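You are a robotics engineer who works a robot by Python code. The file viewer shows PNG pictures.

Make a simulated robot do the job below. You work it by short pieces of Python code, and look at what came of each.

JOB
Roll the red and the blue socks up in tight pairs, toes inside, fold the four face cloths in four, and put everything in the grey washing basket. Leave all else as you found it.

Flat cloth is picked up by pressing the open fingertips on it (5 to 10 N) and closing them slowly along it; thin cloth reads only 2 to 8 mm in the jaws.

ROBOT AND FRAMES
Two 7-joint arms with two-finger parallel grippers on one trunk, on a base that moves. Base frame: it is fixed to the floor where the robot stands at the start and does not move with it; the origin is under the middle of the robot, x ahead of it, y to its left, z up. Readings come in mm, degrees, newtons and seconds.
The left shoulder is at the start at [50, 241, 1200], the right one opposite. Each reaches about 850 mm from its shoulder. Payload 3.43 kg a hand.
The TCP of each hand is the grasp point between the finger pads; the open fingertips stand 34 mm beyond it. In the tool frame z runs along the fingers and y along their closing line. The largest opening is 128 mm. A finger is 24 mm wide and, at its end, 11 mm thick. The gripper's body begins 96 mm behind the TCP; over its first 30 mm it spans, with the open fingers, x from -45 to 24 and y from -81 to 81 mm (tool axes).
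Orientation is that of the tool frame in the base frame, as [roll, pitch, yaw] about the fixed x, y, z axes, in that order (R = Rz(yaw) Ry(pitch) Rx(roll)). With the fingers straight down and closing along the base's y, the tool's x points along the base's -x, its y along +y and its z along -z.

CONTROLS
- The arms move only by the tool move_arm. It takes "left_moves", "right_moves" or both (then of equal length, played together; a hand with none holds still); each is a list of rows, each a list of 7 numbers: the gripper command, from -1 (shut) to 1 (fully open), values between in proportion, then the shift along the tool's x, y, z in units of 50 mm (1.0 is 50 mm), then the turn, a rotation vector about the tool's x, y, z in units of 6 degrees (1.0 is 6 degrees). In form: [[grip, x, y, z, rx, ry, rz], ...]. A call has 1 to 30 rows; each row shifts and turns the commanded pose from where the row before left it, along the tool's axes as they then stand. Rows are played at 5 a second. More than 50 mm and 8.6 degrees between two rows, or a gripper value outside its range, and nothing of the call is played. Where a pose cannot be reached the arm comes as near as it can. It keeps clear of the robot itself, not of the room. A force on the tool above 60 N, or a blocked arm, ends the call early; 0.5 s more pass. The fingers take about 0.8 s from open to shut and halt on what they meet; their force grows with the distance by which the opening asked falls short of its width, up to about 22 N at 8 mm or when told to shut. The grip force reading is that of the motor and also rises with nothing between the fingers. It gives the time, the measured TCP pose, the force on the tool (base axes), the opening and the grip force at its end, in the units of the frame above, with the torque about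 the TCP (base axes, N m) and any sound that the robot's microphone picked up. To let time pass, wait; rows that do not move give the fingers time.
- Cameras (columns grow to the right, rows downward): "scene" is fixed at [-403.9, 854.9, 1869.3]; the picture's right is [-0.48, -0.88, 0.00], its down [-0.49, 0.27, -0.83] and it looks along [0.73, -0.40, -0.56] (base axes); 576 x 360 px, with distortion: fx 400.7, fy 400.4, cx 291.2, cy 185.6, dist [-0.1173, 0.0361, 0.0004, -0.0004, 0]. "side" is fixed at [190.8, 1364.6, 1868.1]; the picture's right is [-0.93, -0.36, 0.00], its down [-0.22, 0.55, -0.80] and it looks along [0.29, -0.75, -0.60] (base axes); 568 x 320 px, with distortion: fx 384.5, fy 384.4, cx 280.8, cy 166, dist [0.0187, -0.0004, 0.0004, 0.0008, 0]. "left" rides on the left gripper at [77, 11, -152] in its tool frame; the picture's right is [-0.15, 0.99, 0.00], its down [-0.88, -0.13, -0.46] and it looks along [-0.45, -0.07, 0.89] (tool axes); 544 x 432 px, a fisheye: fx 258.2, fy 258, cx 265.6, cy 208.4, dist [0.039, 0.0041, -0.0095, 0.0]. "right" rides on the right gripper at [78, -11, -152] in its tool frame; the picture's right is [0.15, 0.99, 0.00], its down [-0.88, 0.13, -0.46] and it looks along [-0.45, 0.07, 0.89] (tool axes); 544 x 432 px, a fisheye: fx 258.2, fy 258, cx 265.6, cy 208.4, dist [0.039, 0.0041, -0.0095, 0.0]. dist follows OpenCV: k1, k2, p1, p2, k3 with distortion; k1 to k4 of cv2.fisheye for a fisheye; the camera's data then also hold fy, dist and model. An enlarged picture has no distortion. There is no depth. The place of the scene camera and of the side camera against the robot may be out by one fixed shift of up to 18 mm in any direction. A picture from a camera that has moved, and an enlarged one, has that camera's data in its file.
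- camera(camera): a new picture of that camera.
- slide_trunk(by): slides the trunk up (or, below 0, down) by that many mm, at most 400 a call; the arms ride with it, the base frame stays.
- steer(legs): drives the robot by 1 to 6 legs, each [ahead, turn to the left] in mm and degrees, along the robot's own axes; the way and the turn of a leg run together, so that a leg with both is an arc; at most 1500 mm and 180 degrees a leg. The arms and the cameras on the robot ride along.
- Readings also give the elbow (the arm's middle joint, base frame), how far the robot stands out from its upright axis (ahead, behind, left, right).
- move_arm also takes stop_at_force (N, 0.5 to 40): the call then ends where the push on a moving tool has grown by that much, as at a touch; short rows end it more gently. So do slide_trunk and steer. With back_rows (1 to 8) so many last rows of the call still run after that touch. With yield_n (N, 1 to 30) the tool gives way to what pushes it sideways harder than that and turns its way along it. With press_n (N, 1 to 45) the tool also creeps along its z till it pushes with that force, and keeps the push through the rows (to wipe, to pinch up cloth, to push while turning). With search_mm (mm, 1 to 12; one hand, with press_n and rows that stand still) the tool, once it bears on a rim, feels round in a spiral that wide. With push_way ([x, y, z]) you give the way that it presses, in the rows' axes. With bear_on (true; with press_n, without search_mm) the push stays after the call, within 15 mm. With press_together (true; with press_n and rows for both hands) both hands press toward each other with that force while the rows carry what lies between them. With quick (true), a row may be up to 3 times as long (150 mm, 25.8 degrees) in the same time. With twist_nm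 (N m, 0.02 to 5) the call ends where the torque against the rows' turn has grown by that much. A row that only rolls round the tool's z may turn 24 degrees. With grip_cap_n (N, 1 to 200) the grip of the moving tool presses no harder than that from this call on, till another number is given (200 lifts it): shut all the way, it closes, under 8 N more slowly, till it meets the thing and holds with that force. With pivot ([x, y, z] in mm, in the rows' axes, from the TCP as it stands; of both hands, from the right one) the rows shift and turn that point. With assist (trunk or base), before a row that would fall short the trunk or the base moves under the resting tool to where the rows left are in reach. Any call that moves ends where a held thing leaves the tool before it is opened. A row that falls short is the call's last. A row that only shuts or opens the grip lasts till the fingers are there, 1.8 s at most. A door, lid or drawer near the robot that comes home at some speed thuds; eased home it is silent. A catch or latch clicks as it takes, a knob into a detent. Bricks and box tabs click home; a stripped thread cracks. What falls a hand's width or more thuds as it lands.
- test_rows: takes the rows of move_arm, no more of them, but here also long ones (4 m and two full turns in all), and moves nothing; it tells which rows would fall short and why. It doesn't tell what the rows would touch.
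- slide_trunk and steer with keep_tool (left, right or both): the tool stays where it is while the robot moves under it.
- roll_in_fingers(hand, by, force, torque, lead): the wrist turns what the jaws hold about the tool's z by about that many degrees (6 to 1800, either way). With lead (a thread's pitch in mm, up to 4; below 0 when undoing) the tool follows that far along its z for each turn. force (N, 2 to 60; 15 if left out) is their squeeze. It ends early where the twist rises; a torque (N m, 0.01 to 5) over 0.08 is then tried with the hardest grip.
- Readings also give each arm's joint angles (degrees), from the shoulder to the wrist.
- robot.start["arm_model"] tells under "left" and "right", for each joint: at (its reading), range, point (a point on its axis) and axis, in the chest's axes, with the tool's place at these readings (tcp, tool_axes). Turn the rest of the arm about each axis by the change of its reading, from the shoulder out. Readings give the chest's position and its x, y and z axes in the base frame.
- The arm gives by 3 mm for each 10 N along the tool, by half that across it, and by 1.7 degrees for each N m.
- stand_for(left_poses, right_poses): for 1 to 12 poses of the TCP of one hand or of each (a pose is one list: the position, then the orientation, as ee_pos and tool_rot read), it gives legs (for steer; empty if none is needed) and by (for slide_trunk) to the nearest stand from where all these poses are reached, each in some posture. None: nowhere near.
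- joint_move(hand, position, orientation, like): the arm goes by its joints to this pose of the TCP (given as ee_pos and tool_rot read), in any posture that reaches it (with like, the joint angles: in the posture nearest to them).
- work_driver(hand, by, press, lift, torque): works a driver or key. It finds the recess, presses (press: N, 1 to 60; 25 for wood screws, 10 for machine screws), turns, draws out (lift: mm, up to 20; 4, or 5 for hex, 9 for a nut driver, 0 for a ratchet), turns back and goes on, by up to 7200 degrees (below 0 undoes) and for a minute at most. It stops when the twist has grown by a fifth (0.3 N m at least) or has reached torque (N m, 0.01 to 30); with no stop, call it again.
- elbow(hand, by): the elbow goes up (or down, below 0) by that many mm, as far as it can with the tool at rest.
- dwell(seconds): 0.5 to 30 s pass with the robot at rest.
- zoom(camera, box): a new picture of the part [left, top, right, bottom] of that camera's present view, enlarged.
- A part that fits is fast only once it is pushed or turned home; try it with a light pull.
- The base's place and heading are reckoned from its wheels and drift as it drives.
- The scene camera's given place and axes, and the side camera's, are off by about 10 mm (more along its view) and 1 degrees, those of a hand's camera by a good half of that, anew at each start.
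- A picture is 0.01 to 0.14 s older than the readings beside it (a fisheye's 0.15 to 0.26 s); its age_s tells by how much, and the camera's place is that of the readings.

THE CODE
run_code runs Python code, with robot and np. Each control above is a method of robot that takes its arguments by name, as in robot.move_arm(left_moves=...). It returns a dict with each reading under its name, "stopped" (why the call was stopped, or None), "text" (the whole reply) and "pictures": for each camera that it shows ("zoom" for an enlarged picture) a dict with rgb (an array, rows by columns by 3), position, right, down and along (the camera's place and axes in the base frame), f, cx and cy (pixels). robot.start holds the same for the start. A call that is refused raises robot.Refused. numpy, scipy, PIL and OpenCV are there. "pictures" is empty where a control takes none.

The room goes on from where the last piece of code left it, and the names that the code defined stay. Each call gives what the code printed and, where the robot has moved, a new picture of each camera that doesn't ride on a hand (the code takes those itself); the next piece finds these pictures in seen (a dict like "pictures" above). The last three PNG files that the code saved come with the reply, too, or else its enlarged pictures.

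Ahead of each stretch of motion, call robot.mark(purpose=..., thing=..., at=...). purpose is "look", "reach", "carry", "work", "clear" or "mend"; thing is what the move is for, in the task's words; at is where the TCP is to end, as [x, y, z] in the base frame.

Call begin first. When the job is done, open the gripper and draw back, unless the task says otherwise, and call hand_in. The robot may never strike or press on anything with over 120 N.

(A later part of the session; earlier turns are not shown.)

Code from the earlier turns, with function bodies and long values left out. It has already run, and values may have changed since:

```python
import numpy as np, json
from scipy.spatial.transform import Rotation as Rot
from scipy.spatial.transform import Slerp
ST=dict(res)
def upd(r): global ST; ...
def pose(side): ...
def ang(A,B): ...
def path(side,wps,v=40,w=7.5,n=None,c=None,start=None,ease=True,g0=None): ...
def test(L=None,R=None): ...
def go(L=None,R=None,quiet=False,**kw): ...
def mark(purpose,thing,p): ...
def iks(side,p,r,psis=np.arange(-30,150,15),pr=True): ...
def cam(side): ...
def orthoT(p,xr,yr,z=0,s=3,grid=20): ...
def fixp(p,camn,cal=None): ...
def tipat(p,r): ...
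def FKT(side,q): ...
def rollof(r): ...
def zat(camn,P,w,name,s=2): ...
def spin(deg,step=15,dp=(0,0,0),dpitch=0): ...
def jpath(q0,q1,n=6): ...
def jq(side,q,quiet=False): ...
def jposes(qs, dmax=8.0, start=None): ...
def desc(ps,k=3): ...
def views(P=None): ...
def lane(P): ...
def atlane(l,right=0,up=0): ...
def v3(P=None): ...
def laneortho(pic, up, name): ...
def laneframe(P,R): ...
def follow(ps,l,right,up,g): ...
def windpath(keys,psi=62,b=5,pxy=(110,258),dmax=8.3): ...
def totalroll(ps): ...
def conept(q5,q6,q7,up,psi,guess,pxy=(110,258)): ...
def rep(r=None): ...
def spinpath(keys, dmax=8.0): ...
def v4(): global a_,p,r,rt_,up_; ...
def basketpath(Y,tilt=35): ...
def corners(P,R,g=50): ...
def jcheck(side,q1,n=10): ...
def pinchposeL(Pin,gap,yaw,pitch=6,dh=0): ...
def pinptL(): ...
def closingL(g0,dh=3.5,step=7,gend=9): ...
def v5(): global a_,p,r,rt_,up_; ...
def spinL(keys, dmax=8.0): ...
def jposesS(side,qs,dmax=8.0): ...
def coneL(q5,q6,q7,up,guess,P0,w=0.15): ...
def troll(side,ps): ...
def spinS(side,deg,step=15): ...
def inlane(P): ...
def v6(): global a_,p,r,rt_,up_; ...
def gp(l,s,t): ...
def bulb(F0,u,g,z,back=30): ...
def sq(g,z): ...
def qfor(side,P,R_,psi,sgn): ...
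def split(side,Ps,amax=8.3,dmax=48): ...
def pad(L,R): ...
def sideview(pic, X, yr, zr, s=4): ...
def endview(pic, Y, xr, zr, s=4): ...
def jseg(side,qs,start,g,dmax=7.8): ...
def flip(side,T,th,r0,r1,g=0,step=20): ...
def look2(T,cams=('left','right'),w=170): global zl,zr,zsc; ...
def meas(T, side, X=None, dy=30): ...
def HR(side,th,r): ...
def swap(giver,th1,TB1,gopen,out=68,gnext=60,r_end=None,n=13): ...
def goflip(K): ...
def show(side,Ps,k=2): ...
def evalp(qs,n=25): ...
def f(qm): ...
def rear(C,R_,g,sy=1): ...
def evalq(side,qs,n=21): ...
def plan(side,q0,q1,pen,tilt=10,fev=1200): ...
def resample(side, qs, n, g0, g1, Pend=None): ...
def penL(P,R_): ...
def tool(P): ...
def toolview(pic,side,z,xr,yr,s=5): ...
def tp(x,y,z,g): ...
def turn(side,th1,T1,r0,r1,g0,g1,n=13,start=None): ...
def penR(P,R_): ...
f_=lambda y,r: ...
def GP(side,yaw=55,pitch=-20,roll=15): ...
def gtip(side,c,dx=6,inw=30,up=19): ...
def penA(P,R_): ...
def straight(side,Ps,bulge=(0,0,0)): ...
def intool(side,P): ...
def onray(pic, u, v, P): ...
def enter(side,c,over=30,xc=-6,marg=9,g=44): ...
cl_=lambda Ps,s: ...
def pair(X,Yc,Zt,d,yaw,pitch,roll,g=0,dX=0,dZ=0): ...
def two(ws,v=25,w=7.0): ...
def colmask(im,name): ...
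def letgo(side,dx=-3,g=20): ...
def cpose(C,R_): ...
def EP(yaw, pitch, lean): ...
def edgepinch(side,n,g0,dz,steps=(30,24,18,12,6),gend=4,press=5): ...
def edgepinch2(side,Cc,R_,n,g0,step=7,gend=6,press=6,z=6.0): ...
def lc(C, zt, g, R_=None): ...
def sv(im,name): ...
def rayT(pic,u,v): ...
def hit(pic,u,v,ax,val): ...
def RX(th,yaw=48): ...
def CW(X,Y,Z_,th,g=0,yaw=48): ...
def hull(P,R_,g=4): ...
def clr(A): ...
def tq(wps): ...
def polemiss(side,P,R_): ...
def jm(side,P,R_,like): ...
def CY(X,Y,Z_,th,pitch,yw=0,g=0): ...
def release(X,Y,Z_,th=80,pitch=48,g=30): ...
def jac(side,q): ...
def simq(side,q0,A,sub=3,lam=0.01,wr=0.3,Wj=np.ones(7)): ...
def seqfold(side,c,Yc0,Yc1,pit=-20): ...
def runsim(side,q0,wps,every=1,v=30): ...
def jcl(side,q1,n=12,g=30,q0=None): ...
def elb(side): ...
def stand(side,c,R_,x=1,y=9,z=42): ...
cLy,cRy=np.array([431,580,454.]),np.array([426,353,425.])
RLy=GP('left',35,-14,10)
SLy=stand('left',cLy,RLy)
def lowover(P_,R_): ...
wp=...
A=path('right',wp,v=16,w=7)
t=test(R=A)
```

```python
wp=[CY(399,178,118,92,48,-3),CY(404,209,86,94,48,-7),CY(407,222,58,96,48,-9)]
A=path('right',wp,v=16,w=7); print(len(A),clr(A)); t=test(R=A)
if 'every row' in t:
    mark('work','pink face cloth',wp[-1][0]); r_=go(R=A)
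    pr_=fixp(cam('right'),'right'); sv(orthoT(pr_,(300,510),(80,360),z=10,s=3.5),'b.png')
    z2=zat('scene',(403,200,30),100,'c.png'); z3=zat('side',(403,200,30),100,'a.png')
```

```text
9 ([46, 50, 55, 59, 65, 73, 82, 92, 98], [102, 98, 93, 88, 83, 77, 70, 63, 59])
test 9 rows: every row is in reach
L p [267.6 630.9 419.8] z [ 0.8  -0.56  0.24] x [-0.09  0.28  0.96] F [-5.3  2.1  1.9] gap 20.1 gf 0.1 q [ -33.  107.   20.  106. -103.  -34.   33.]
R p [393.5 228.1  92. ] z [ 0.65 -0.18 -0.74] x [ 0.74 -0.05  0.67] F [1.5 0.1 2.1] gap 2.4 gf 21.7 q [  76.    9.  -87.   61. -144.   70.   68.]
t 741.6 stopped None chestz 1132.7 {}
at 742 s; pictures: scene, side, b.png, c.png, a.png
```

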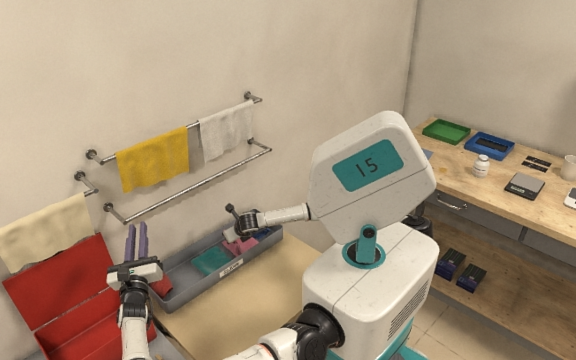

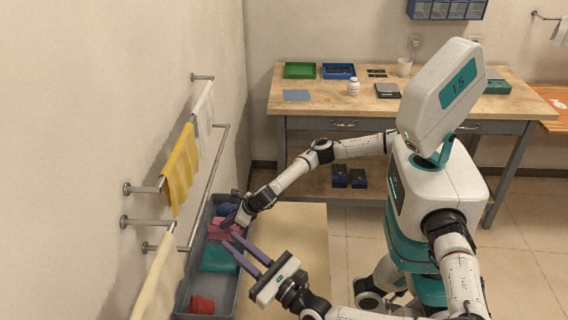

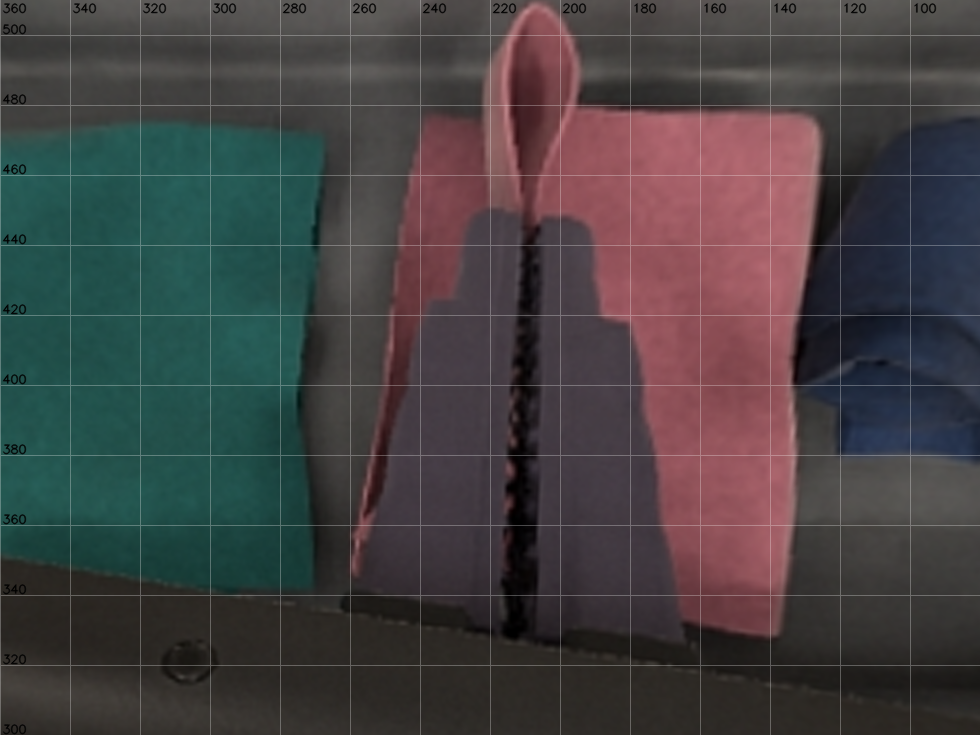

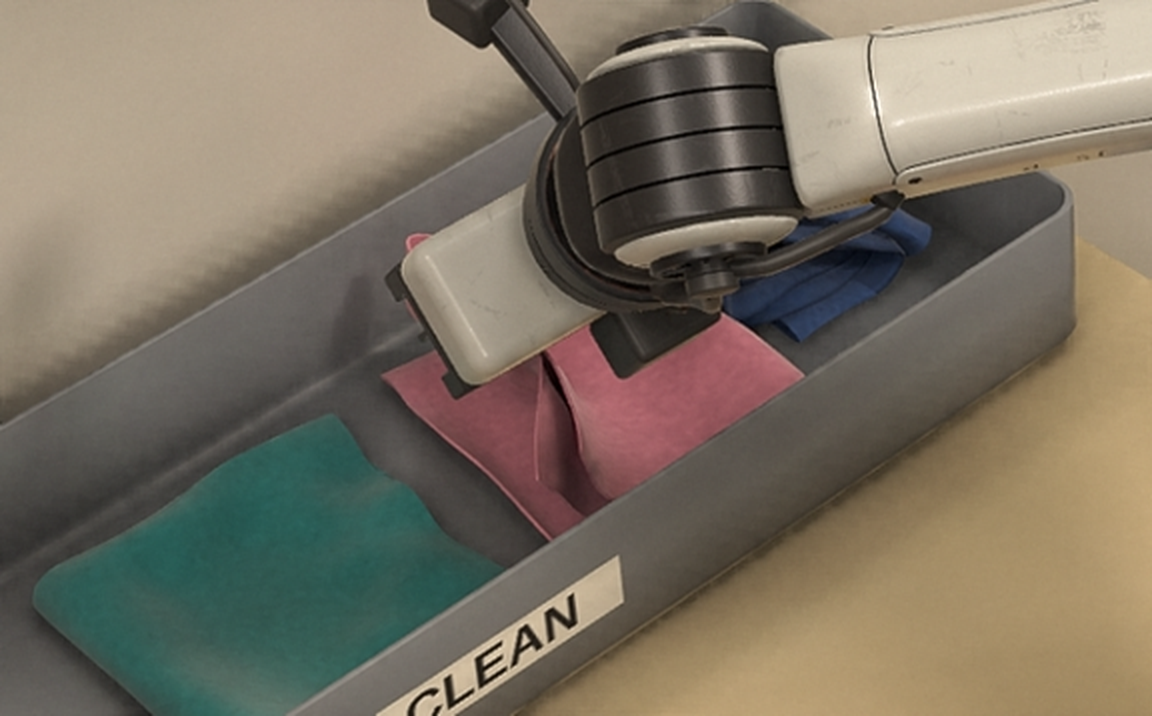

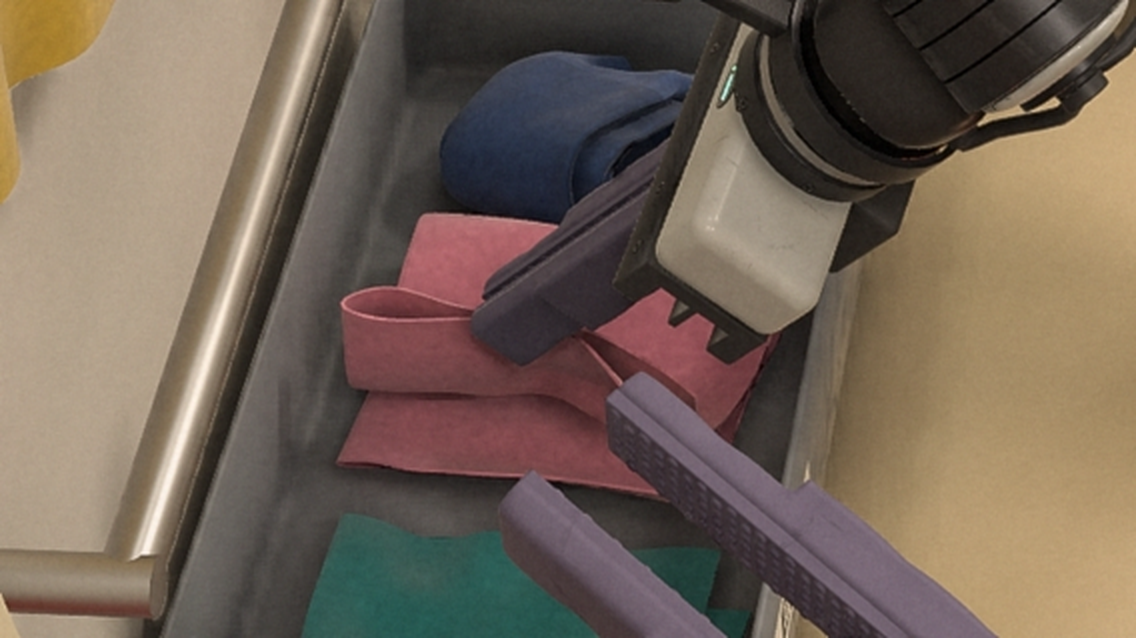

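```python
def release2(X,Y,Z_,th,yw,sg,pitch=48,g=30):
    w=CY(X,Y,Z_,th,pitch,yw); P_,R_,_=w; y=R_[:,1]*np.sign(R_[1,1])*sg   # toward the open side
    A=[(P_+y*1,R_,0),(P_+y*7,R_,16),(P_+y*(g/2-1),R_,g),(P_+y*(g/2)+[0,0,2],R_,g)]
    A+=[(P_+y*(g/2+dy)+np.array([-dx,0,dz]),R_,g) for dx,dy,dz in((1,1,7),(4,3,18),(10,5,36),(20,6,58),(26,6,70))]
    return w,A
w,B=release2(408,227,25,101,-10,1)
A=path('right',[CY(408,225,40,99,48,-10),w],v=12,w=7)+B; print(clr(A)[1]); t=test(R=A)
if 'every row' in t:
    mark('work','pink face cloth',w[0]); n=len(A)-len(B); r_=go(R=A[:n],quiet=True)
    mark('clear','pink face cloth',B[-1][0]); r_=go(R=B)
    pr_=fixp(cam('right'),'right'); sv(orthoT(pr_,(300,510),(80,360),z=12,s=3.5),'b.png')
    z2=zat('scene',(400,200,30),100,'c.png'); z3=zat('side',(400,200,30),100,'a.png')
```

```text
[56, 48, 37, 31, 31, 29, 28, 29, 34, 45, 56, 63, 66]
test 13 rows: every row is in reach
L p [267.7 630.9 419.6] z [ 0.8  -0.56  0.24] x [-0.09  0.28  0.96] F [-5.8  2.6  2.1] gap 20.1 gf 0.0 q [ -33.  107.   20.  106. -103.  -34.   33.]
R p [372.8 255.7 122.9] z [ 0.64 -0.26 -0.73] x [ 0.75 -0.    0.66] F [3.2 0.2 2.4] gap 29.6 gf 0.1 q [  79.    4.  -88.   62. -144.   80.   69.]
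t 745.3 stopped None chestz 1132.7 {}
at 745 s; pictures: scene, side, b.png, c.png, a.png
```

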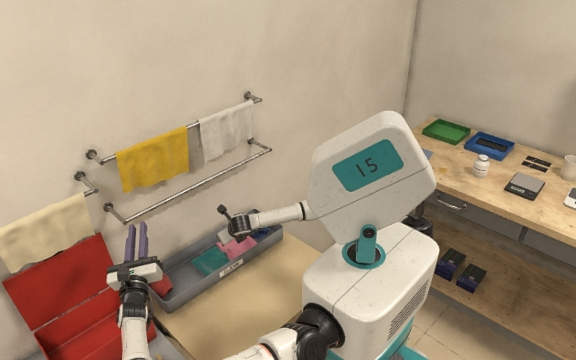

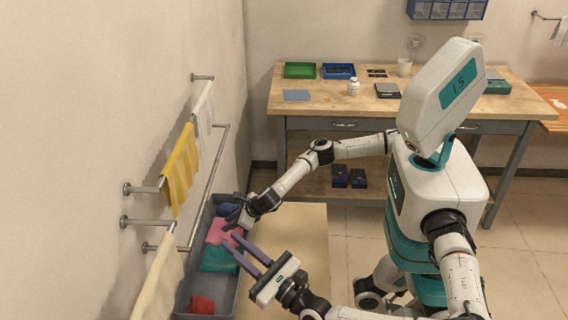

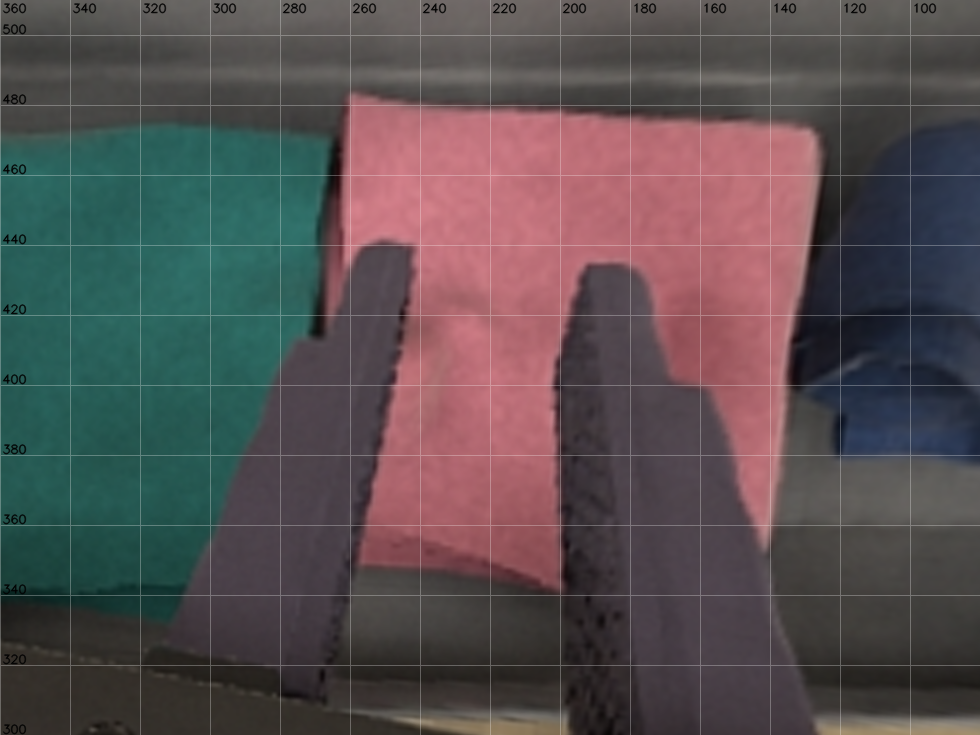

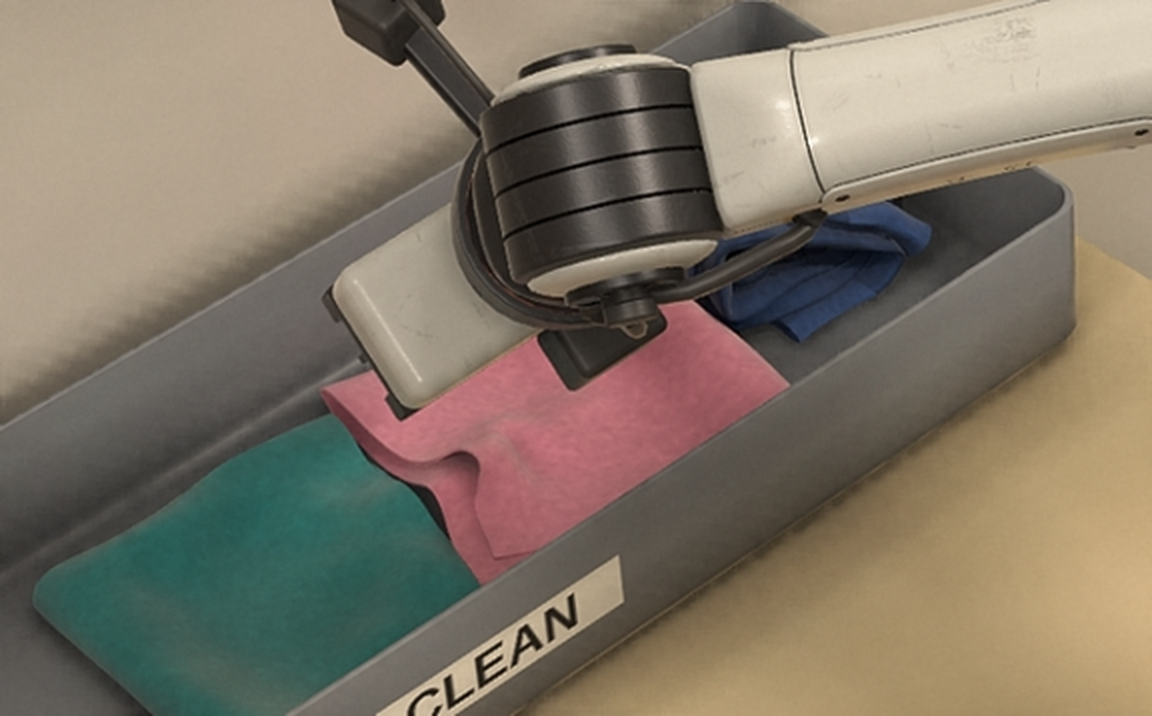

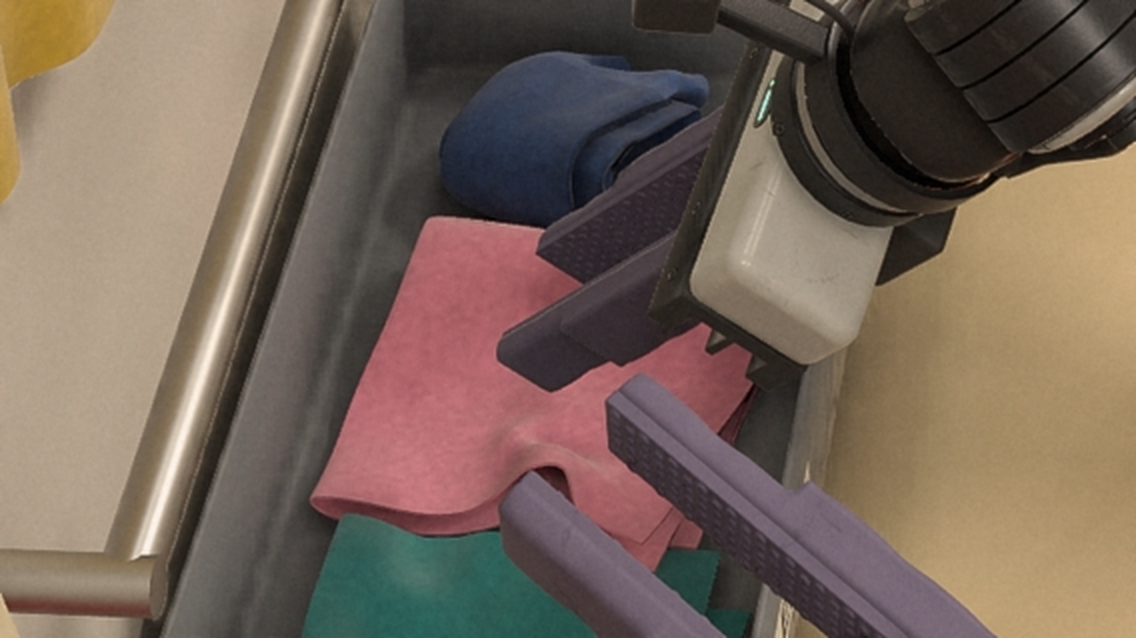

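```python
qa=[59,32,-86,111,-132,38,107]; qb=np.array(ST['left_joint angles'],float)
jcl('left',qb,q0=qa,n=10,g=20); print(elb('left'))
p,r=pose('left'); so=iks('left',p,r,np.arange(0,130,15))
```

```text
0.0 [129. 223.  45.] z [ 0.29 -0.72 -0.63] x [ 0.93  0.38 -0.  ] minZ 29.0 minZ X>305 None maxX above 240 107.0 wrist [ 51. 417. 216.]
0.1 [170. 267.  62.] z [ 0.39 -0.76 -0.52] x [ 0.88  0.47 -0.03] minZ 44.0 minZ X>305 None maxX above 240 128.0 wrist [ 66. 472. 203.]
0.2 [211. 335.  74.] z [ 0.52 -0.74 -0.43] x [ 0.82  0.57 -0.  ] minZ 55.0 minZ X>305 None maxX above 240 138.0 wrist [ 72. 534. 191.]
0.3 [244. 419.  88.] z [ 0.65 -0.67 -0.36] x [0.73 0.67 0.08] minZ 58.0 minZ X>305 None maxX above 240 134.0 wrist [ 69. 600. 185.]
0.4 [266. 509. 109.] z [ 0.77 -0.57 -0.29] x [0.63 0.75 0.21] minZ 67.0 minZ X>305 None maxX above 240 143.0 wrist [ 58. 663. 188.]
0.5 [276. 592. 143.] z [ 0.85 -0.47 -0.22] x [0.52 0.77 0.37] minZ 91.0 minZ X>305 None maxX above 240 184.0 wrist [ 46. 718. 203.]
0.6 [281. 656. 191.] z [ 0.91 -0.39 -0.14] x [0.4  0.73 0.55] minZ 131.0 minZ X>305 None maxX above 240 172.0 wrist [ 36. 762. 229.]
0.7 [285. 692. 251.] z [ 0.93 -0.36 -0.05] x [0.29 0.64 0.71] minZ 184.0 minZ X>305 None maxX above 240 293.0 wrist [ 33. 790. 263.]
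0.8 [289. 695. 315.] z [ 0.92 -0.39  0.05] x [0.17 0.51 0.84] minZ 241.0 minZ X>305 None maxX above 240 298.0 wrist [ 40. 800. 301.]
0.9 [294. 667. 376.] z [ 0.88 -0.46  0.15] x [0.04 0.38 0.93] minZ 292.0 minZ X>305 None maxX above 240 304.0 wrist [ 57. 790. 336.]
1.0 [295. 612. 428.] z [ 0.8  -0.56  0.24] x [-0.09  0.28  0.96] minZ 337.0 minZ X>305 413.0 maxX above 240 308.0 wrist [ 80. 762. 364.]
[-194.  852.  449.]
left [267.67 630.88 419.6 ]
    0 [ 29.  24.  21. 106.  84. -58. 153.] elb [-109.  689.  141.] m 19
    0 [ 29.  24.  21. 106. -96.  58. -27.] elb [-109.  689.  141.] m 38
    15 [ 25.  35.  14. 106.  92. -45. 153.] elb [-138.  740.  158.] m 19
    15 [ 25.  35.  14. 106. -88.  45. -27.] elb [-138.  740.  158.] m 38
    30 [ 22.  47.   7. 106. 103. -33. 151.] elb [-164.  785.  189.] m 21
    30 [ 22.  47.   7. 106. -77.  33. -29.] elb [-164.  785.  189.] m 38
    45 [ 21.  58.  -2. 106. 120. -22. 141.] elb [-184.  821.  233.] m 31
    45 [ 21.  58.  -2. 106. -60.  22. -39.] elb [-184.  821.  233.] m 38
    60 [ 25.  70. -15. 106. 158. -14. 111.] elb [-198.  847.  286.] m 6
    60 [ 25.  70. -15. 106. -22.  14. -69.] elb [-198.  847.  286.] m 38
    75 [  49.   80.  -47.  106. -145.  -15.   62.] elb [-204.  861.  345.] m 19
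    75 [  49.   80.  -47.  106.   35.   15. -118.] elb [-204.  861.  345.] m 38
    90 [ 125.   80. -132.  106. -115.  -25.   39.] elb [-201.  861.  405.] m 15
    90 [ 125.   80. -132.  106.   65.   25. -141.] elb [-201.  861.  405.] m 15
    90 [ -55.  100.   48.  106. -115.  -25.   39.] elb [-201.  861.  405.] m 11
    90 [ -55.  100.   48.  106.   65.   25. -141.] elb [-201.  861.  405.] m 11
    105 [ -30.  110.   15.  106. -100.  -37.   32.] elb [-191.  848.  463.] m 36
    105 [ -30.  110.   15.  106.   80.   37. -148.] elb [-191.  848.  463.] m 24
    120 [-26. 122.   2. 106. -90. -49.  30.] elb [-173.  822.  515.] m 25
    120 [ -26.  122.    2.  106.   90.   49. -150.] elb [-173.  822.  515.] m 22
at 745 s; pictures: none, as the robot has not moved
```

```python
def worst(side,q0,q1,n=16):
    mx=-1e9; mz=1e9; dev=0; t0=None; Pa,Ra,_=FKT(side,q0); Pb,Rb,_=FKT(side,q1)
    for t in np.linspace(0,1,n+1):
        P_,R_,pts=FKT(side,np.array(q0)+(np.array(q1)-np.array(q0))*t); c=hull(P_,R_,20); mx=max(mx,c[:,0].max()); mz=min(mz,c[:,2].min()); dev=max(dev,np.linalg.norm(P_-(Pa+(Pb-Pa)*t)))
    return round(mx),round(mz),round(dev)
for ps,q,E in so: print(ps,q.round(),worst('left',qb,q))
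```

```text
0 [ 29.  24.  21. 106.  84. -58. 153.] (329, 245, 347)
0 [ 29.  24.  21. 106. -96.  58. -27.] (312, 316, 161)
15 [ 25.  35.  14. 106.  92. -45. 153.] (329, 249, 306)
15 [ 25.  35.  14. 106. -88.  45. -27.] (313, 317, 146)
30 [ 22.  47.   7. 106. 103. -33. 151.] (328, 253, 268)
30 [ 22.  47.   7. 106. -77.  33. -29.] (314, 320, 133)
45 [ 21.  58.  -2. 106. 120. -22. 141.] (325, 251, 237)
45 [ 21.  58.  -2. 106. -60.  22. -39.] (316, 322, 125)
60 [ 25.  70. -15. 106. 158. -14. 111.] (329, 238, 225)
60 [ 25.  70. -15. 106. -22.  14. -69.] (320, 322, 132)
75 [  49.   80.  -47.  106. -145.  -15.   62.] (308, 328, 68)
75 [  49.   80.  -47.  106.   35.   15. -118.] (324, 304, 159)
90 [ 125.   80. -132.  106. -115.  -25.   39.] (308, 297, 112)
90 [ 125.   80. -132.  106.   65.   25. -141.] (319, 260, 202)
90 [ -55.  100.   48.  106. -115.  -25.   39.] (309, 334, 8)
90 [ -55.  100.   48.  106.   65.   25. -141.] (349, 286, 118)
105 [ -30.  110.   15.  106. -100.  -37.   32.] (308, 336, 0)
105 [ -30.  110.   15.  106.   80.   37. -148.] (346, 256, 142)
120 [-26. 122.   2. 106. -90. -49.  30.] (308, 333, 8)
120 [ -26.  122.    2.  106.   90.   49. -150.] (345, 221, 169)
at 745 s; pictures: none, as the robot has not moved
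```

```python
p,r=pose('left'); qLw=qfor('left',p,r,15,1); print(qLw.round())
mark('mend','yellow face cloth',p)
try:
    r_=jm('left',p,r,qLw); rep(r_); print(elb('left'))
except robot.Refused as e: print('refused',e)
```

```text
[ 25.  35.  14. 106. -88.  45. -27.]
L p [267.7 630.9 419.7] z [ 0.8  -0.56  0.24] x [-0.09  0.28  0.96] F [-5.8  2.6  1.8] gap 20.1 gf 0.1 q [ -33.  107.   20.  106. -103.  -34.   33.]
R p [372.9 256.  123.2] z [ 0.63 -0.26 -0.73] x [ 0.75 -0.    0.66] F [2.7 0.5 2.7] gap 29.6 gf 0.1 q [  79.    4.  -88.   61. -144.   80.   69.]
t 745.6 stopped None chestz 1132.7 {}
[-194.  852.  449.]
at 746 s; pictures: scene, side
```

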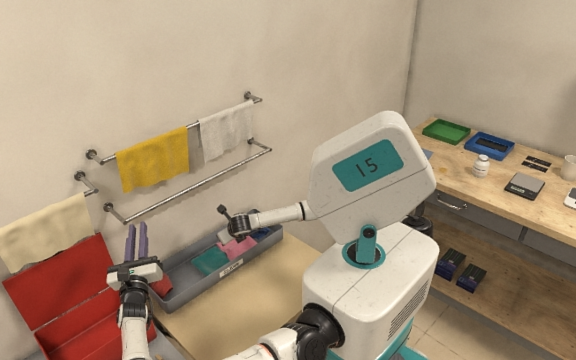

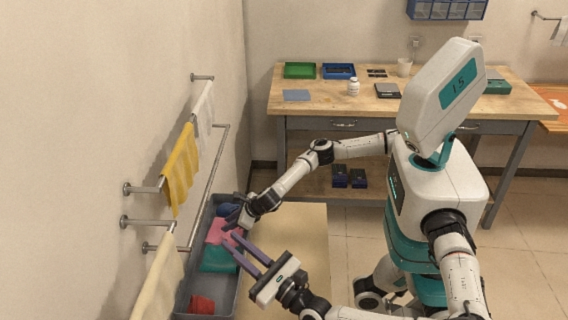

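```python
print(r_['text']); print({k:v for k,v in r_.items() if k not in('text','pictures')}.keys())
print(robot.start['arm_model']['left']['range'],robot.start['arm_model']['left']['at'],robot.start['arm_model']['right']['at'])
```

```text
time_s: 745.6
left_ee_pos: [504.0, 828.5, 1174.7]
left_tool_rot: [35.5, -73.0, 126.1]
left_ft_force: [-6.3, 0.7, 1.8]
left_torque: [-0.26, 0.3, 1.14]
left_finger_gap: 20.1
left_gripper_force: 0.1
left_joint angles: [-33.0, 107.1, 20.0, 106.3, -102.7, -33.5, 32.6]
left_elbow: [-3.0, 898.0, 1204.0]
right_ee_pos: [718.8, 503.7, 878.2]
right_tool_rot: [165.3, -41.1, 17.5]
right_ft_force: [2.4, 1.3, 2.7]
right_torque: [0.13, 0.54, -0.24]
right_finger_gap: 29.6
right_gripper_force: 0.1
right_joint angles: [79.0, 4.1, -87.7, 61.4, -143.5, 80.1, 69.0]
right_elbow: [464.0, 231.0, 1074.0]
trunk travel left (down, up): [-303.0, 99.0]
robot x, y, heading: [49.0, 351.6, 18.2]
stands out: [720.0, 280.0, 600.0, 310.0]
chest position: [50.4, 352.2, 1132.7]
chest axes: [[0.9504, 0.3111, 0.0], [-0.3111, 0.9504, 0.0], [0.0, 0.0, 1.0]]
dict_keys(['stopped', 'time_s', 'left_ee_pos', 'left_tool_rot', 'left_ft_force', 'left_torque', 'left_finger_gap', 'left_gripper_force', 'left_joint angles', 'left_elbow', 'right_ee_pos', 'right_tool_rot', 'right_ft_force', 'right_torque', 'right_finger_gap', 'right_gripper_force', 'right_joint angles', 'right_elbow', 'trunk travel left (down, up)', 'robot x, y, heading', 'stands out', 'chest position', 'chest axes'])
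[[-66.0, 170.0], [-23.0, 147.0], [-147.0, 147.0], [2.0, 144.0], [-164.0, 164.0], [-115.0, 115.0], [-172.0, 172.0]] [169.59, -5.82, 129.42, 61.85, 12.99, 115.15, 135.83] [154.81, -7.6, -101.82, 49.54, -25.58, 115.16, -114.18]
at 746 s; pictures: none, as the robot has not moved
```

```python
def jrows(side,q0,q1,n=None,g=20):
    E=[FKT(side,np.array(q0)+(np.array(q1)-np.array(q0))*t) for t in np.linspace(0,1,60)]
    d=np.r_[0,np.cumsum([max(ang(a[1],b[1])/7.2,np.linalg.norm(a[0]-b[0])/38) for a,b in zip(E[:-1],E[1:])])]
    n=n or int(np.ceil(d[-1]))+1; w=np.ones(n); w[0]=w[-1]=.5; u=np.cumsum(w)/w.sum(); p0,r0=pose(side); e0=p0-E[0][0]
    out=[]
    for x in u:
        t=np.interp(x*d[-1],d,np.linspace(0,1,60)); P_,R_,_=FKT(side,np.array(q0)+(np.array(q1)-np.array(q0))*t); out.append((P_+e0,R_,g))
    return out
res=[]
for d1 in (0,20,40):
  for q2 in (72,60):
    for q6 in (12,25):
      for d3 in (0,-20,-40):
        qi=qb+[d1,q2-qb[1],d3,0,0,q6-qb[5],0]; A=jrows('left',qb,qi); Q=simq('left',qb,A,sub=1); q=Q[-1]; tip=A[-1][0]+34*A[-1][1][:,2]
        if q[1]<85 and q[5]>5: print(d1,q2,q6,d3,len(A),tip.round(),q.round(),'minZ',round(min(hull(P_,R_)[:,2].min() for P_,R_,_ in A)),'maxX',round(max(hull(P_,R_)[:,0].max() for P_,R_,_ in A)))
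```

```text
0 72 12 0 10 [247. 779. 142.] [ -40.   77.   23.  106. -107.    7.   41.] minZ 125 maxX 310
0 72 12 -20 14 [157. 717. -24.] [ -33.   75.   -3.  106. -104.    9.   36.] minZ -38 maxX 308
0 72 12 -40 19 [  14.  657. -148.] [ -34.   71.  -19.  106. -102.   13.   32.] minZ -158 maxX 306
0 72 25 0 11 [218. 777.  89.] [ -37.   75.   21.  106. -102.   21.   35.] minZ 74 maxX 313
0 72 25 -20 16 [112. 716. -66.] [ -31.   79.   -7.  106. -101.   18.   36.] minZ -77 maxX 310
0 72 25 -40 20 [ -42.  658. -173.] [ -33.   72.  -19.  106. -103.   25.   32.] minZ -180 maxX 308
0 60 12 0 11 [221. 790. 103.] [ -36.   64.   19.  106. -106.    7.   40.] minZ 74 maxX 307
0 60 12 -20 15 [141. 691. -50.] [ -33.   62.   -1.  106. -103.   10.   34.] minZ -64 maxX 306
0 60 12 -40 20 [   7.  594. -160.] [ -34.   59.  -19.  106. -102.   13.   31.] minZ -170 maxX 306
0 60 25 0 13 [193. 776.  50.] [ -45.   74.   20.  106. -102.   10.   43.] minZ 35 maxX 310
0 60 25 -20 17 [ 97. 678. -90.] [ -31.   69.   -9.  106. -101.   15.   38.] minZ -102 maxX 308
0 60 25 -40 21 [ -49.  585. -184.] [ -31.   62.  -23.  106. -102.   23.   34.] minZ -192 maxX 307
20 72 12 0 7 [296. 779. 331.] [ -18.   76.   22.  106. -105.    8.   38.] minZ 269 maxX 310
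20 72 12 -20 10 [269. 718. 143.] [ -13.   72.    0.  106. -102.   12.   32.] minZ 121 maxX 309
20 72 12 -40 14 [177. 658. -22.] [ -15.   70.  -17.  106. -102.   14.   31.] minZ -37 maxX 307
20 72 25 0 8 [288. 778. 270.] [ -21.   77.   23.  106. -101.   19.   36.] minZ 239 maxX 314
20 72 25 -20 11 [241. 717.  89.] [ -11.   79.   -8.  106. -101.   18.   37.] minZ 74 maxX 312
20 72 25 -40 16 [133. 659. -65.] [ -13.   72.  -19.  106. -103.   25.   32.] minZ -76 maxX 309
20 60 12 0 8 [286. 791. 285.] [ -15.   62.   20.  106. -104.    9.   36.] minZ 209 maxX 307
20 60 25 0 9 [277. 777. 226.] [ -24.   73.   20.  106. -102.   11.   42.] minZ 180 maxX 309
20 60 25 -20 12 [235. 678.  61.] [ -12.   67.   -6.  106. -101.   18.   37.] minZ 45 maxX 309
20 60 25 -40 17 [130. 586. -78.] [ -13.   60.  -21.  106. -102.   25.   33.] minZ -90 maxX 307
40 72 12 0 7 [279. 779. 525.] [   2.   76.   22.  106. -105.    8.   38.] minZ 344 maxX 306
40 72 25 0 7 [291. 778. 465.] [  -8.   80.   28.  106. -101.   16.   38.] minZ 344 maxX 310
40 72 25 -20 8 [310. 717. 279.] [  11.   81.  -11.  106. -101.   16.   38.] minZ 245 maxX 315
40 60 25 0 8 [297. 777. 420.] [  -5.   73.   20.  106. -102.   11.   42.] minZ 318 maxX 307
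at 746 s; pictures: none, as the robot has not moved
```

```python
def lpath(x,g=36):
    qi=qb+x; A=jrows('left',qb,qi,g=28); st=A[-1][:2]
    B=path('left',[(SLy,RLy,g)],v=34,w=7,start=st); return A,B
def ev(x,pr=False):
    A,B=lpath(x); Q=simq('left',qb,A+B,sub=1); qm=Q[len(A)-1]; q=Q[-1]
    tips=np.array([P_+34*R_[:,2] for P_,R_,_ in A+B]); Ln=np.linalg.norm(np.diff(tips,axis=0),axis=1).sum()
    if pr: print(np.round(x),len(A),len(B),tips[len(A)-1].round(),qm.round(),q.round(),round(Ln),'q2max after',Q[len(A):,1].max().round(),'q6min after',Q[len(A):,5].min().round(),'rail',min(clr(A+B)[0]))
    return Q
for x in ([40,-47,0,0,0,58,0],[35,-45,0,0,0,48,0],[30,-45,0,0,0,48,0],[35,-50,0,-10,0,48,0],[35,-50,0,10,0,48,0],[30,-55,0,0,0,50,0],[35,-60,0,10,0,55,0],[30,-60,0,10,0,60,0]):
    ev(np.array(x,float),True)
```

```text
[ 40. -47.   0.   0.   0.  58.   0.] 8 7 [296. 778. 423.] [  -4.   72.   20.  106. -102.   11.   42.] [  80.   64.  -76.   85. -152.  -18.   70.] 378 q2max after 81.0 q6min after -18.0 rail 27
[ 35. -45.   0.   0.   0.  48.   0.] 7 8 [293. 787. 427.] [  -1.   66.   20.  106. -104.   11.   36.] [  79.   64.  -74.   85. -155.  -17.   72.] 384 q2max after 79.0 q6min after -17.0 rail 27
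[ 30. -45.   0.   0.   0.  48.   0.] 8 8 [295. 787. 379.] [  -6.   66.   20.  106. -104.   11.   36.] [  79.   64.  -75.   85. -154.  -18.   71.] 409 q2max after 79.0 q6min after -18.0 rail 21
[ 35. -50.   0. -10.   0.  48.   0.] 10 10 [307. 873. 359.] [  -0.   60.   19.   96. -103.   11.   36.] [ 45.  39.  -9.  85. -77.  35. -37.] 590 q2max after 68.0 q6min after 1.0 rail 13
[ 35. -50.   0.  10.   0.  48.   0.] 7 6 [265. 705. 449.] [  -0.   60.   20.  116. -104.   11.   36.] [  79.   64.  -75.   85. -154.  -18.   71.] 276 q2max after 76.0 q6min after -18.0 rail 27
[ 30. -55.   0.   0.   0.  50.   0.] 9 8 [294. 786. 330.] [  -6.   56.   18.  106. -103.   12.   37.] [  79.   64.  -75.   85. -153.  -18.   71.] 466 q2max after 75.0 q6min after -18.0 rail 11
[ 35. -60.   0.  10.   0.  55.   0.] 8 7 [271. 699. 393.] [  -2.   55.   18.  116. -104.   13.   39.] [  79.   64.  -75.   85. -153.  -18.   71.] 312 q2max after 76.0 q6min after -18.0 rail 25
[ 30. -60.   0.  10.   0.  60.   0.] 8 8 [271. 690. 325.] [ -10.   60.   17.  116. -103.   13.   41.] [  81.   64.  -77.   85. -150.  -18.   68.] 376 q2max after 77.0 q6min after -18.0 rail 12
at 746 s; pictures: none, as the robot has not moved
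```

```python
for x in ([35,-52,0,16,0,52,0],[32,-50,0,18,0,54,0],[30,-45,0,16,0,50,0]):
    qi=qb+np.array(x,float); A=jrows('left',qb,qi,g=28); Q=simq('left',qb,A,sub=2); P_,R_,_=A[-1]; print(x,len(A),(P_+34*R_[:,2]).round(),R_[:,2].round(2),Q[-1].round(),'elb',FKT('left',Q[-1])[2][3].round())
    q5=qfor('left',P_,R_,8,1); print('   low',q5.round(),FKT('left',q5)[2][3].round())
    B=path('left',[(SLy,RLy,36)],v=34,w=7,start=(P_,R_)); Q2=simq('left',q5,B,sub=1); print('   standoff',Q2[-1].round(),len(B),min(clr(B)[0]))
```

```text
[35, -52, 0, 16, 0, 52, 0] 6 [245. 653. 448.] [ 0.89 -0.36  0.29] [  -2.   60.   20.  122. -104.   13.   38.] elb [-248.  831.  230.]
   low [  16.   30.   26.  122. -106.   46.   20.] [-171.  721.  129.]
   standoff [ 44.  29.   3.  85. -90.  45. -36.] 6 27
[32, -50, 0, 18, 0, 54, 0] 6 [240. 633. 422.] [ 0.89 -0.41  0.2 ] [  -6.   64.   20.  124. -105.   13.   39.] elb [-258.  840.  248.]
   low [  15.   29.   26.  124. -107.   51.   19.] [-175.  716.  125.]
   standoff [ 44.  27.   4.  85. -91.  47. -36.] 6 27
[30, -45, 0, 16, 0, 50, 0] 6 [248. 647. 424.] [ 0.9  -0.39  0.19] [  -7.   67.   21.  122. -105.   12.   37.] elb [-258.  845.  260.]
   low [  16.   30.   26.  122. -107.   51.   16.] [-171.  721.  130.]
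   standoff [ 44.  27.   5.  85. -91.  47. -36.] 6 27
at 746 s; pictures: none, as the robot has not moved
```

```python
qi=qb+np.array([31,-47,0,17,0,52,0.]); A=jrows('left',qb,qi,g=28,n=8); t=test(L=A)
mark('mend','yellow face cloth',A[-1][0]); r_=go(L=A); print(elb('left'))
q=np.array(ST['left_joint angles'])
if q[1]<80 and q[5]>5:
    r_=upd(robot.elbow(hand='left',by=float(128-elb('left')[2]))); rep(r_); print(elb('left'))
```

```text
test 8 rows: every row is in reach
L p [213.9 653.2 416.7] z [ 0.89 -0.4   0.2 ] x [0.11 0.62 0.78] F [-6.4  2.   1.5] gap 27.9 gf 0.1 q [  -8.   68.   21.  123. -106.   10.   40.]
R p [372.9 256.2 123. ] z [ 0.63 -0.26 -0.73] x [ 0.75 -0.    0.66] F [0.4 0.2 1.4] gap 29.6 gf 0.1 q [  79.    4.  -88.   62. -143.   80.   69.]
t 747.9 stopped None chestz 1131.0 {}
[-260.  847.  263.]
L p [213.7 654.  417.1] z [ 0.89 -0.4   0.2 ] x [0.11 0.62 0.78] F [-5.9  2.3  1.4] gap 27.9 gf 0.0 q [  16.   30.   26.  123. -107.   52.   17.]
R p [372.8 256.3 123.2] z [ 0.63 -0.26 -0.73] x [ 0.75 -0.    0.66] F [0.7 0.4 0.2] gap 29.6 gf 0.1 q [  79.    4.  -88.   62. -143.   80.   69.]
t 749.5 stopped None chestz 1131.1 {}
[-171.  719.  126.]
at 749 s; pictures: scene, side
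```

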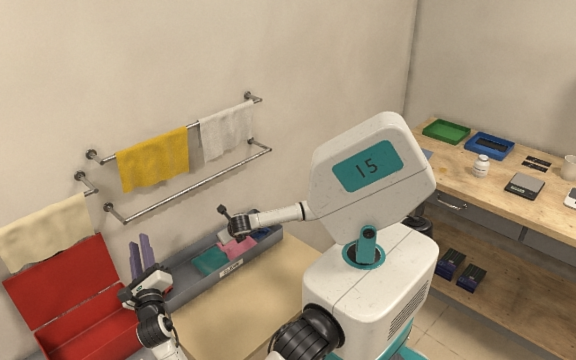

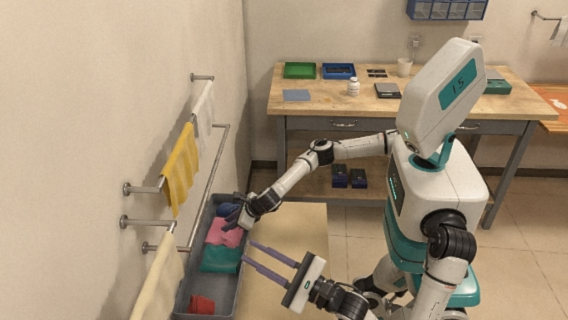

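```python
RRy=GP('right',35,-8,10); SRy=stand('right',cRy,RRy,x=-4,z=42); print(SRy+34*RRy[:,2])
iks('right',SRy,RRy,[0,15,30,45,60,75,90])
p,r=pose('right'); sl=Slerp([0,1],Rot.from_matrix([r,RRy]))
def mk(t,tip,g): R_=sl(t).as_matrix(); return (tipat(tip,R_),R_,g)
for wr in ([mk(.45,[340,275,220],32),mk(.9,[325,300,385],36),mk(1,[358,317,416],36),(SRy,RRy,36)],[mk(.75,[345,290,200],32),mk(1,[328,300,380],36),mk(1,[358,317,416],36),(SRy,RRy,36)]):
    AR=path('right',wr,v=36,w=7.5); Q=simq('right',ST['right_joint angles'],AR,sub=1); print(len(AR),Q[::3].round(),Q[-1].round(),FKT('right',Q[-1])[2][3].round(),clr(AR)[0])
```

```text
[386.62 335.4  424.6 ]
right [359.04 316.08 419.87]
    0 [ 43. -13.  -7.  96.  30. -47. 168.] elb [-37. 146. 170.] m 4
    0 [  43.  -13.   -7.   96. -150.   47.  -12.] elb [-37. 146. 170.] m 10
    15 [  46.   -2.  -17.   96. -151.   42.    2.] elb [-24.  93. 173.] m 13
    30 [  50.    8.  -28.   96.   27.  -36. -162.] elb [-12.  41. 191.] m 10
    30 [  50.    8.  -28.   96. -153.   36.   18.] elb [-12.  41. 191.] m 11
    45 [  56.   17.  -39.   96.   21.  -32. -144.] elb [ -1.  -4. 221.] m 28
    45 [  56.   17.  -39.   96. -159.   32.   36.] elb [ -1.  -4. 221.] m 5
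    60 [  64.   25.  -53.   96.   12.  -28. -122.] elb [  7. -40. 263.] m 48
    75 [ 75.  30. -68.  96.   1. -27. -98.] elb [ 12. -64. 312.] m 48
    90 [ 88.  33. -85.  96. -11. -28. -73.] elb [ 13. -75. 367.] m 48
13 [[  79.    8.  -88.   69. -145.   80.   72.]
 [  80.   24.  -87.  100. -156.   76.   82.]
 [  81.   35.  -84.  113. -164.   62.   85.]
 [  77.   41.  -75.  116. -164.   43.   87.]
 [  70.   28.  -61.   96. -164.   28.   71.]] [  70.   28.  -61.   96. -164.   28.   71.] [ 10. -55. 290.] [88, 98, 113, 130, 146, 134, 103, 73, 51, 46, 26, 14, 15]
16 [[  78.    7.  -88.   68. -146.   79.   72.]
 [  75.   23.  -91.   93. -163.   68.   85.]
 [  72.   34.  -93.  107. -164.   55.   98.]
 [  65.   40.  -80.  115. -164.   46.   94.]
 [  57.   38.  -56.  113. -164.   32.   73.]
 [  64.   25.  -53.   96. -164.   28.   58.]] [  64.   25.  -53.   96. -164.   28.   58.] [  7. -40. 263.] [92, 110, 124, 138, 150, 161, 170, 175, 154, 122, 84, 53, 41, 25, 14, 15]
at 749 s; pictures: none, as the robot has not moved
```

```python
def gw(tip,yaw,pitch,roll,g=36): R_=GP('right',yaw,pitch,roll); return (tipat(tip,R_),R_,g)
for wr in ([gw([345,290,190],25,28,5),gw([318,318,330],52,2,10),gw([335,328,410],50,-8,10)],[gw([340,300,170],32,32,8),gw([310,330,300],60,5,12),gw([330,330,405],55,-8,10)]):
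    AR=path('right',wr,v=36,w=7.5); Q=simq('right',ST['right_joint angles'],AR,sub=1); print(len(AR),Q[::3].round(),Q[-1].round(),FKT('right',Q[-1])[2][3].round(),clr(AR)[0])
    iks('right',wr[-1][0],wr[-1][1],[0,15,30,45,60,75])
def seqY(side,Yc0,Yc1):
    k=0 if side=='left' else 1
    ws=[pair(385,Yc0,452,180,40,-8,20),pair(325,Yc0-5,465,181,52,0,50),pair(250,Yc0-25,462,182,64,12,90),pair(190,Yc0-70,430,183,72,24,118),pair(160,230,360,183,72,26,120),pair(142,Yc1,308,185,72,27,120),
        pair(124,Yc1,259,187,72,28,120),pair(227,Yc1,169,188,71,31,114),pair(286,Yc1,119,188,70,33,110),pair(149,Yc1,19,188,68,39,90)]
    return [w[k] for w in ws]
for psi in (10,25):
    print('R',psi); runsim('right',qfor('right',SRy,RRy,psi,1),seqY('right',465,91))
print('L'); runsim('left',[44,27,5,85,-91,47,-36],seqY('left',465,91))
```

```text
14 [[  79.    8.  -88.   68. -144.   79.   70.]
 [  78.   25.  -87.   94. -151.   66.   72.]
 [  76.   37.  -84.  105. -154.   45.   68.]
 [  76.   45.  -81.  106. -153.   18.   64.]
 [  74.   42.  -71.  101. -154.    7.   63.]] [  73.   40.  -68.  100. -155.    7.   63.] [ -17. -110.  312.] [87, 96, 102, 109, 115, 120, 126, 131, 121, 95, 70, 48, 35, 30]
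right [313.36 302.21 405.27]
    0 [ 40.  -5.  -3. 100.  55. -57. 157.] elb [-43. 107. 154.] m 15
    0 [  40.   -5.   -3.  100. -125.   57.  -23.] elb [-43. 107. 154.] m 18
    15 [ 42.   6. -13. 100.  60. -47. 165.] elb [-37.  50. 160.] m 7
    15 [  42.    6.  -13.  100. -120.   47.  -15.] elb [-37.  50. 160.] m 29
    30 [  46.   16.  -24.  100. -117.   37.   -7.] elb [-31.  -3. 180.] m 39
    45 [  52.   26.  -36.  100. -116.   26.    3.] elb [-25. -50. 214.] m 44
    60 [  61.   34.  -51.  100.   59.  -16. -162.] elb [-21. -86. 258.] m 10
    60 [  61.   34.  -51.  100. -121.   16.   18.] elb [-21. -86. 258.] m 43
    75 [  73.   40.  -68.  100.   27.   -7. -119.] elb [ -17. -109.  311.] m 44
    75 [  73.   40.  -68.  100. -153.    7.   61.] elb [ -17. -109.  311.] m 11
15 [[  79.    8.  -87.   68. -144.   79.   70.]
 [  77.   24.  -86.   92. -146.   64.   67.]
 [  76.   36.  -83.  101. -142.   41.   57.]
 [  80.   44.  -88.  101. -128.   12.   44.]
 [  92.   44. -100.   97. -113.  -10.   34.]] [  84.   43.  -84.   96. -108.   -6.   24.] [ -17. -119.  355.] [87, 96, 102, 105, 108, 110, 112, 115, 116, 116, 108, 83, 55, 37, 33]
right [310.69 302.42 400.27]
    0 [ 42.  -4.  -2.  96.  63. -59. 152.] elb [-39.  98. 158.] m 19
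    0 [  42.   -4.   -2.   96. -117.   59.  -28.] elb [-39.  98. 158.] m 19
    15 [ 43.   7. -13.  96.  70. -49. 158.] elb [-34.  43. 164.] m 14
    15 [  43.    7.  -13.   96. -110.   49.  -22.] elb [-34.  43. 164.] m 30
    30 [ 46.  17. -24.  96.  76. -38. 163.] elb [-29.  -9. 184.] m 9
    30 [  46.   17.  -24.   96. -104.   38.  -17.] elb [-29.  -9. 184.] m 40
    45 [ 52.  27. -36.  96.  82. -27. 167.] elb [-25. -54. 217.] m 5
    45 [ 52.  27. -36.  96. -98.  27. -13.] elb [-25. -54. 217.] m 48
    60 [ 61.  35. -51.  96.  90. -15. 169.] elb [-21. -89. 261.] m 3
    60 [ 61.  35. -51.  96. -90.  15. -11.] elb [-21. -89. 261.] m 48
    75 [ 73.  41. -68.  96. 114.  -4. 155.] elb [ -18. -111.  312.] m 17
    75 [ 73.  41. -68.  96. -66.   4. -25.] elb [ -18. -111.  312.] m 48
R 10
   [385. 375. 452.] [  50.  -10.  -12.   90. -147.   46.    2.] elb [-14. 137. 195.] m 13 q2max -8 err 0 0
   [325. 370. 465.] [  53.  -14.   -2.   97. -138.   72.   26.] elb [ -5. 150. 213.] m 9 q2max -11 err 0 0
   [250. 349. 462.] [  61.  -17.    9.  101. -135.  102.   66.] elb [ 11. 164. 249.] m 6 q2max -14 err 0 0
   [190. 304. 430.] [  65.  -13.   13.  104. -127.  115.   96.] elb [ 23. 143. 264.] m 0 q2max -13 err 33 8
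   [160. 138. 360.] [ 50.  20.  17. 107. -93. 115.  97.] elb [-24. -34. 205.] m 0 q2max 20 err 13 3
   [142.  -2. 308.] [ 38.  40.  25.  93. -80. 115.  78.] elb [-102. -130.  204.] m 0 q2max 40 err 10 2
   [124.  -2. 259.] [ 26.  39.  29.  97. -80. 115.  73.] elb [-138. -128.  174.] m 0 q2max 40 err 3 1
   [227.  -3. 169.] [ 35.  36.  14.  74. -95. 107.  47.] elb [ -98. -109.  185.] m 1 q2max 39 err 0 0
   [286.  -3. 119.] [  45.   33.    5.   54. -102.  100.   31.] elb [-61. -95. 208.] m 10 q2max 35 err 0 0
   [149.  -3.  19.] [  7.  34.  19.  88. -99.  95.  15.] elb [-208. -103.  127.] m 15 q2max 35 err 0 0
R 25
   [385. 375. 452.] [  53.    0.  -23.   90. -146.   40.   16.] elb [  0.  84. 205.] m 15 q2max 3 err 0 0
   [325. 370. 465.] [  55.   -1.  -13.   97. -131.   63.   36.] elb [  7.  87. 215.] m 21 q2max 0 err 0 0
   [250. 349. 462.] [  60.   -3.   -4.  101. -122.   91.   75.] elb [ 20.  94. 240.] m 20 q2max -1 err 0 0
   [190. 304. 430.] [  63.   -1.    2.  104. -114.  112.  104.] elb [ 26.  82. 252.] m 3 q2max -1 err 0 0
   [160. 138. 360.] [ 50.  21.  17. 107. -92. 115.  97.] elb [-26. -39. 204.] m 0 q2max 21 err 8 2
   [142.  -2. 308.] [ 37.  40.  25.  93. -79. 115.  78.] elb [-102. -131.  204.] m 0 q2max 40 err 10 2
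   [124.  -2. 259.] [ 26.  39.  29.  97. -80. 115.  73.] elb [-138. -128.  174.] m 0 q2max 40 err 2 1
   [227.  -3. 169.] [ 35.  36.  14.  74. -95. 107.  47.] elb [ -98. -109.  185.] m 1 q2max 39 err 0 0
   [286.  -3. 119.] [  45.   33.    5.   54. -102.  100.   31.] elb [-61. -95. 208.] m 10 q2max 35 err 0 0
   [149.  -3.  19.] [  7.  34.  18.  88. -98.  95.  15.] elb [-208. -103.  127.] m 15 q2max 35 err 0 0
L
   [385. 555. 452.] [ 49.  29.  -1.  86. -95.  52. -17.] elb [-44. 709. 214.] m 51 q2max 29 err 0 0
   [325. 550. 465.] [ 54.  35.  -1.  85. -85.  69.  15.] elb [-45. 738. 245.] m 46 q2max 35 err 0 0
   [250. 531. 462.] [ 61.  42.  -5.  87. -76.  84.  60.] elb [-50. 764. 280.] m 31 q2max 42 err 0 0
   [190. 486. 430.] [ 64.  44. -13.  95. -72.  90.  93.] elb [-52. 772. 294.] m 25 q2max 44 err 0 0
   [160. 322. 360.] [ 59.  33. -28. 115. -92.  75. 113.] elb [-26. 720. 255.] m 27 q2max 43 err 0 0
   [142. 184. 308.] [  60.   16.  -45.  114. -115.   69.  126.] elb [  6. 633. 236.] m 27 q2max 30 err 0 0
   [124. 184. 259.] [  53.   19.  -48.  119. -120.   66.  126.] elb [-15. 645. 208.] m 25 q2max 19 err 0 0
   [227. 185. 169.] [  53.   16.  -52.   94. -113.   56.   98.] elb [-14. 631. 203.] m 29 q2max 19 err 0 0
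   [286. 185. 119.] [  55.   11.  -53.   75. -107.   52.   81.] elb [ -4. 602. 208.] m 34 q2max 15 err 0 0
   [149. 185.  19.] [  40.   20.  -66.  101. -133.   48.   88.] elb [-62. 647. 155.] m 31 q2max 20 err 0 0
at 749 s; pictures: none, as the robot has not moved
```

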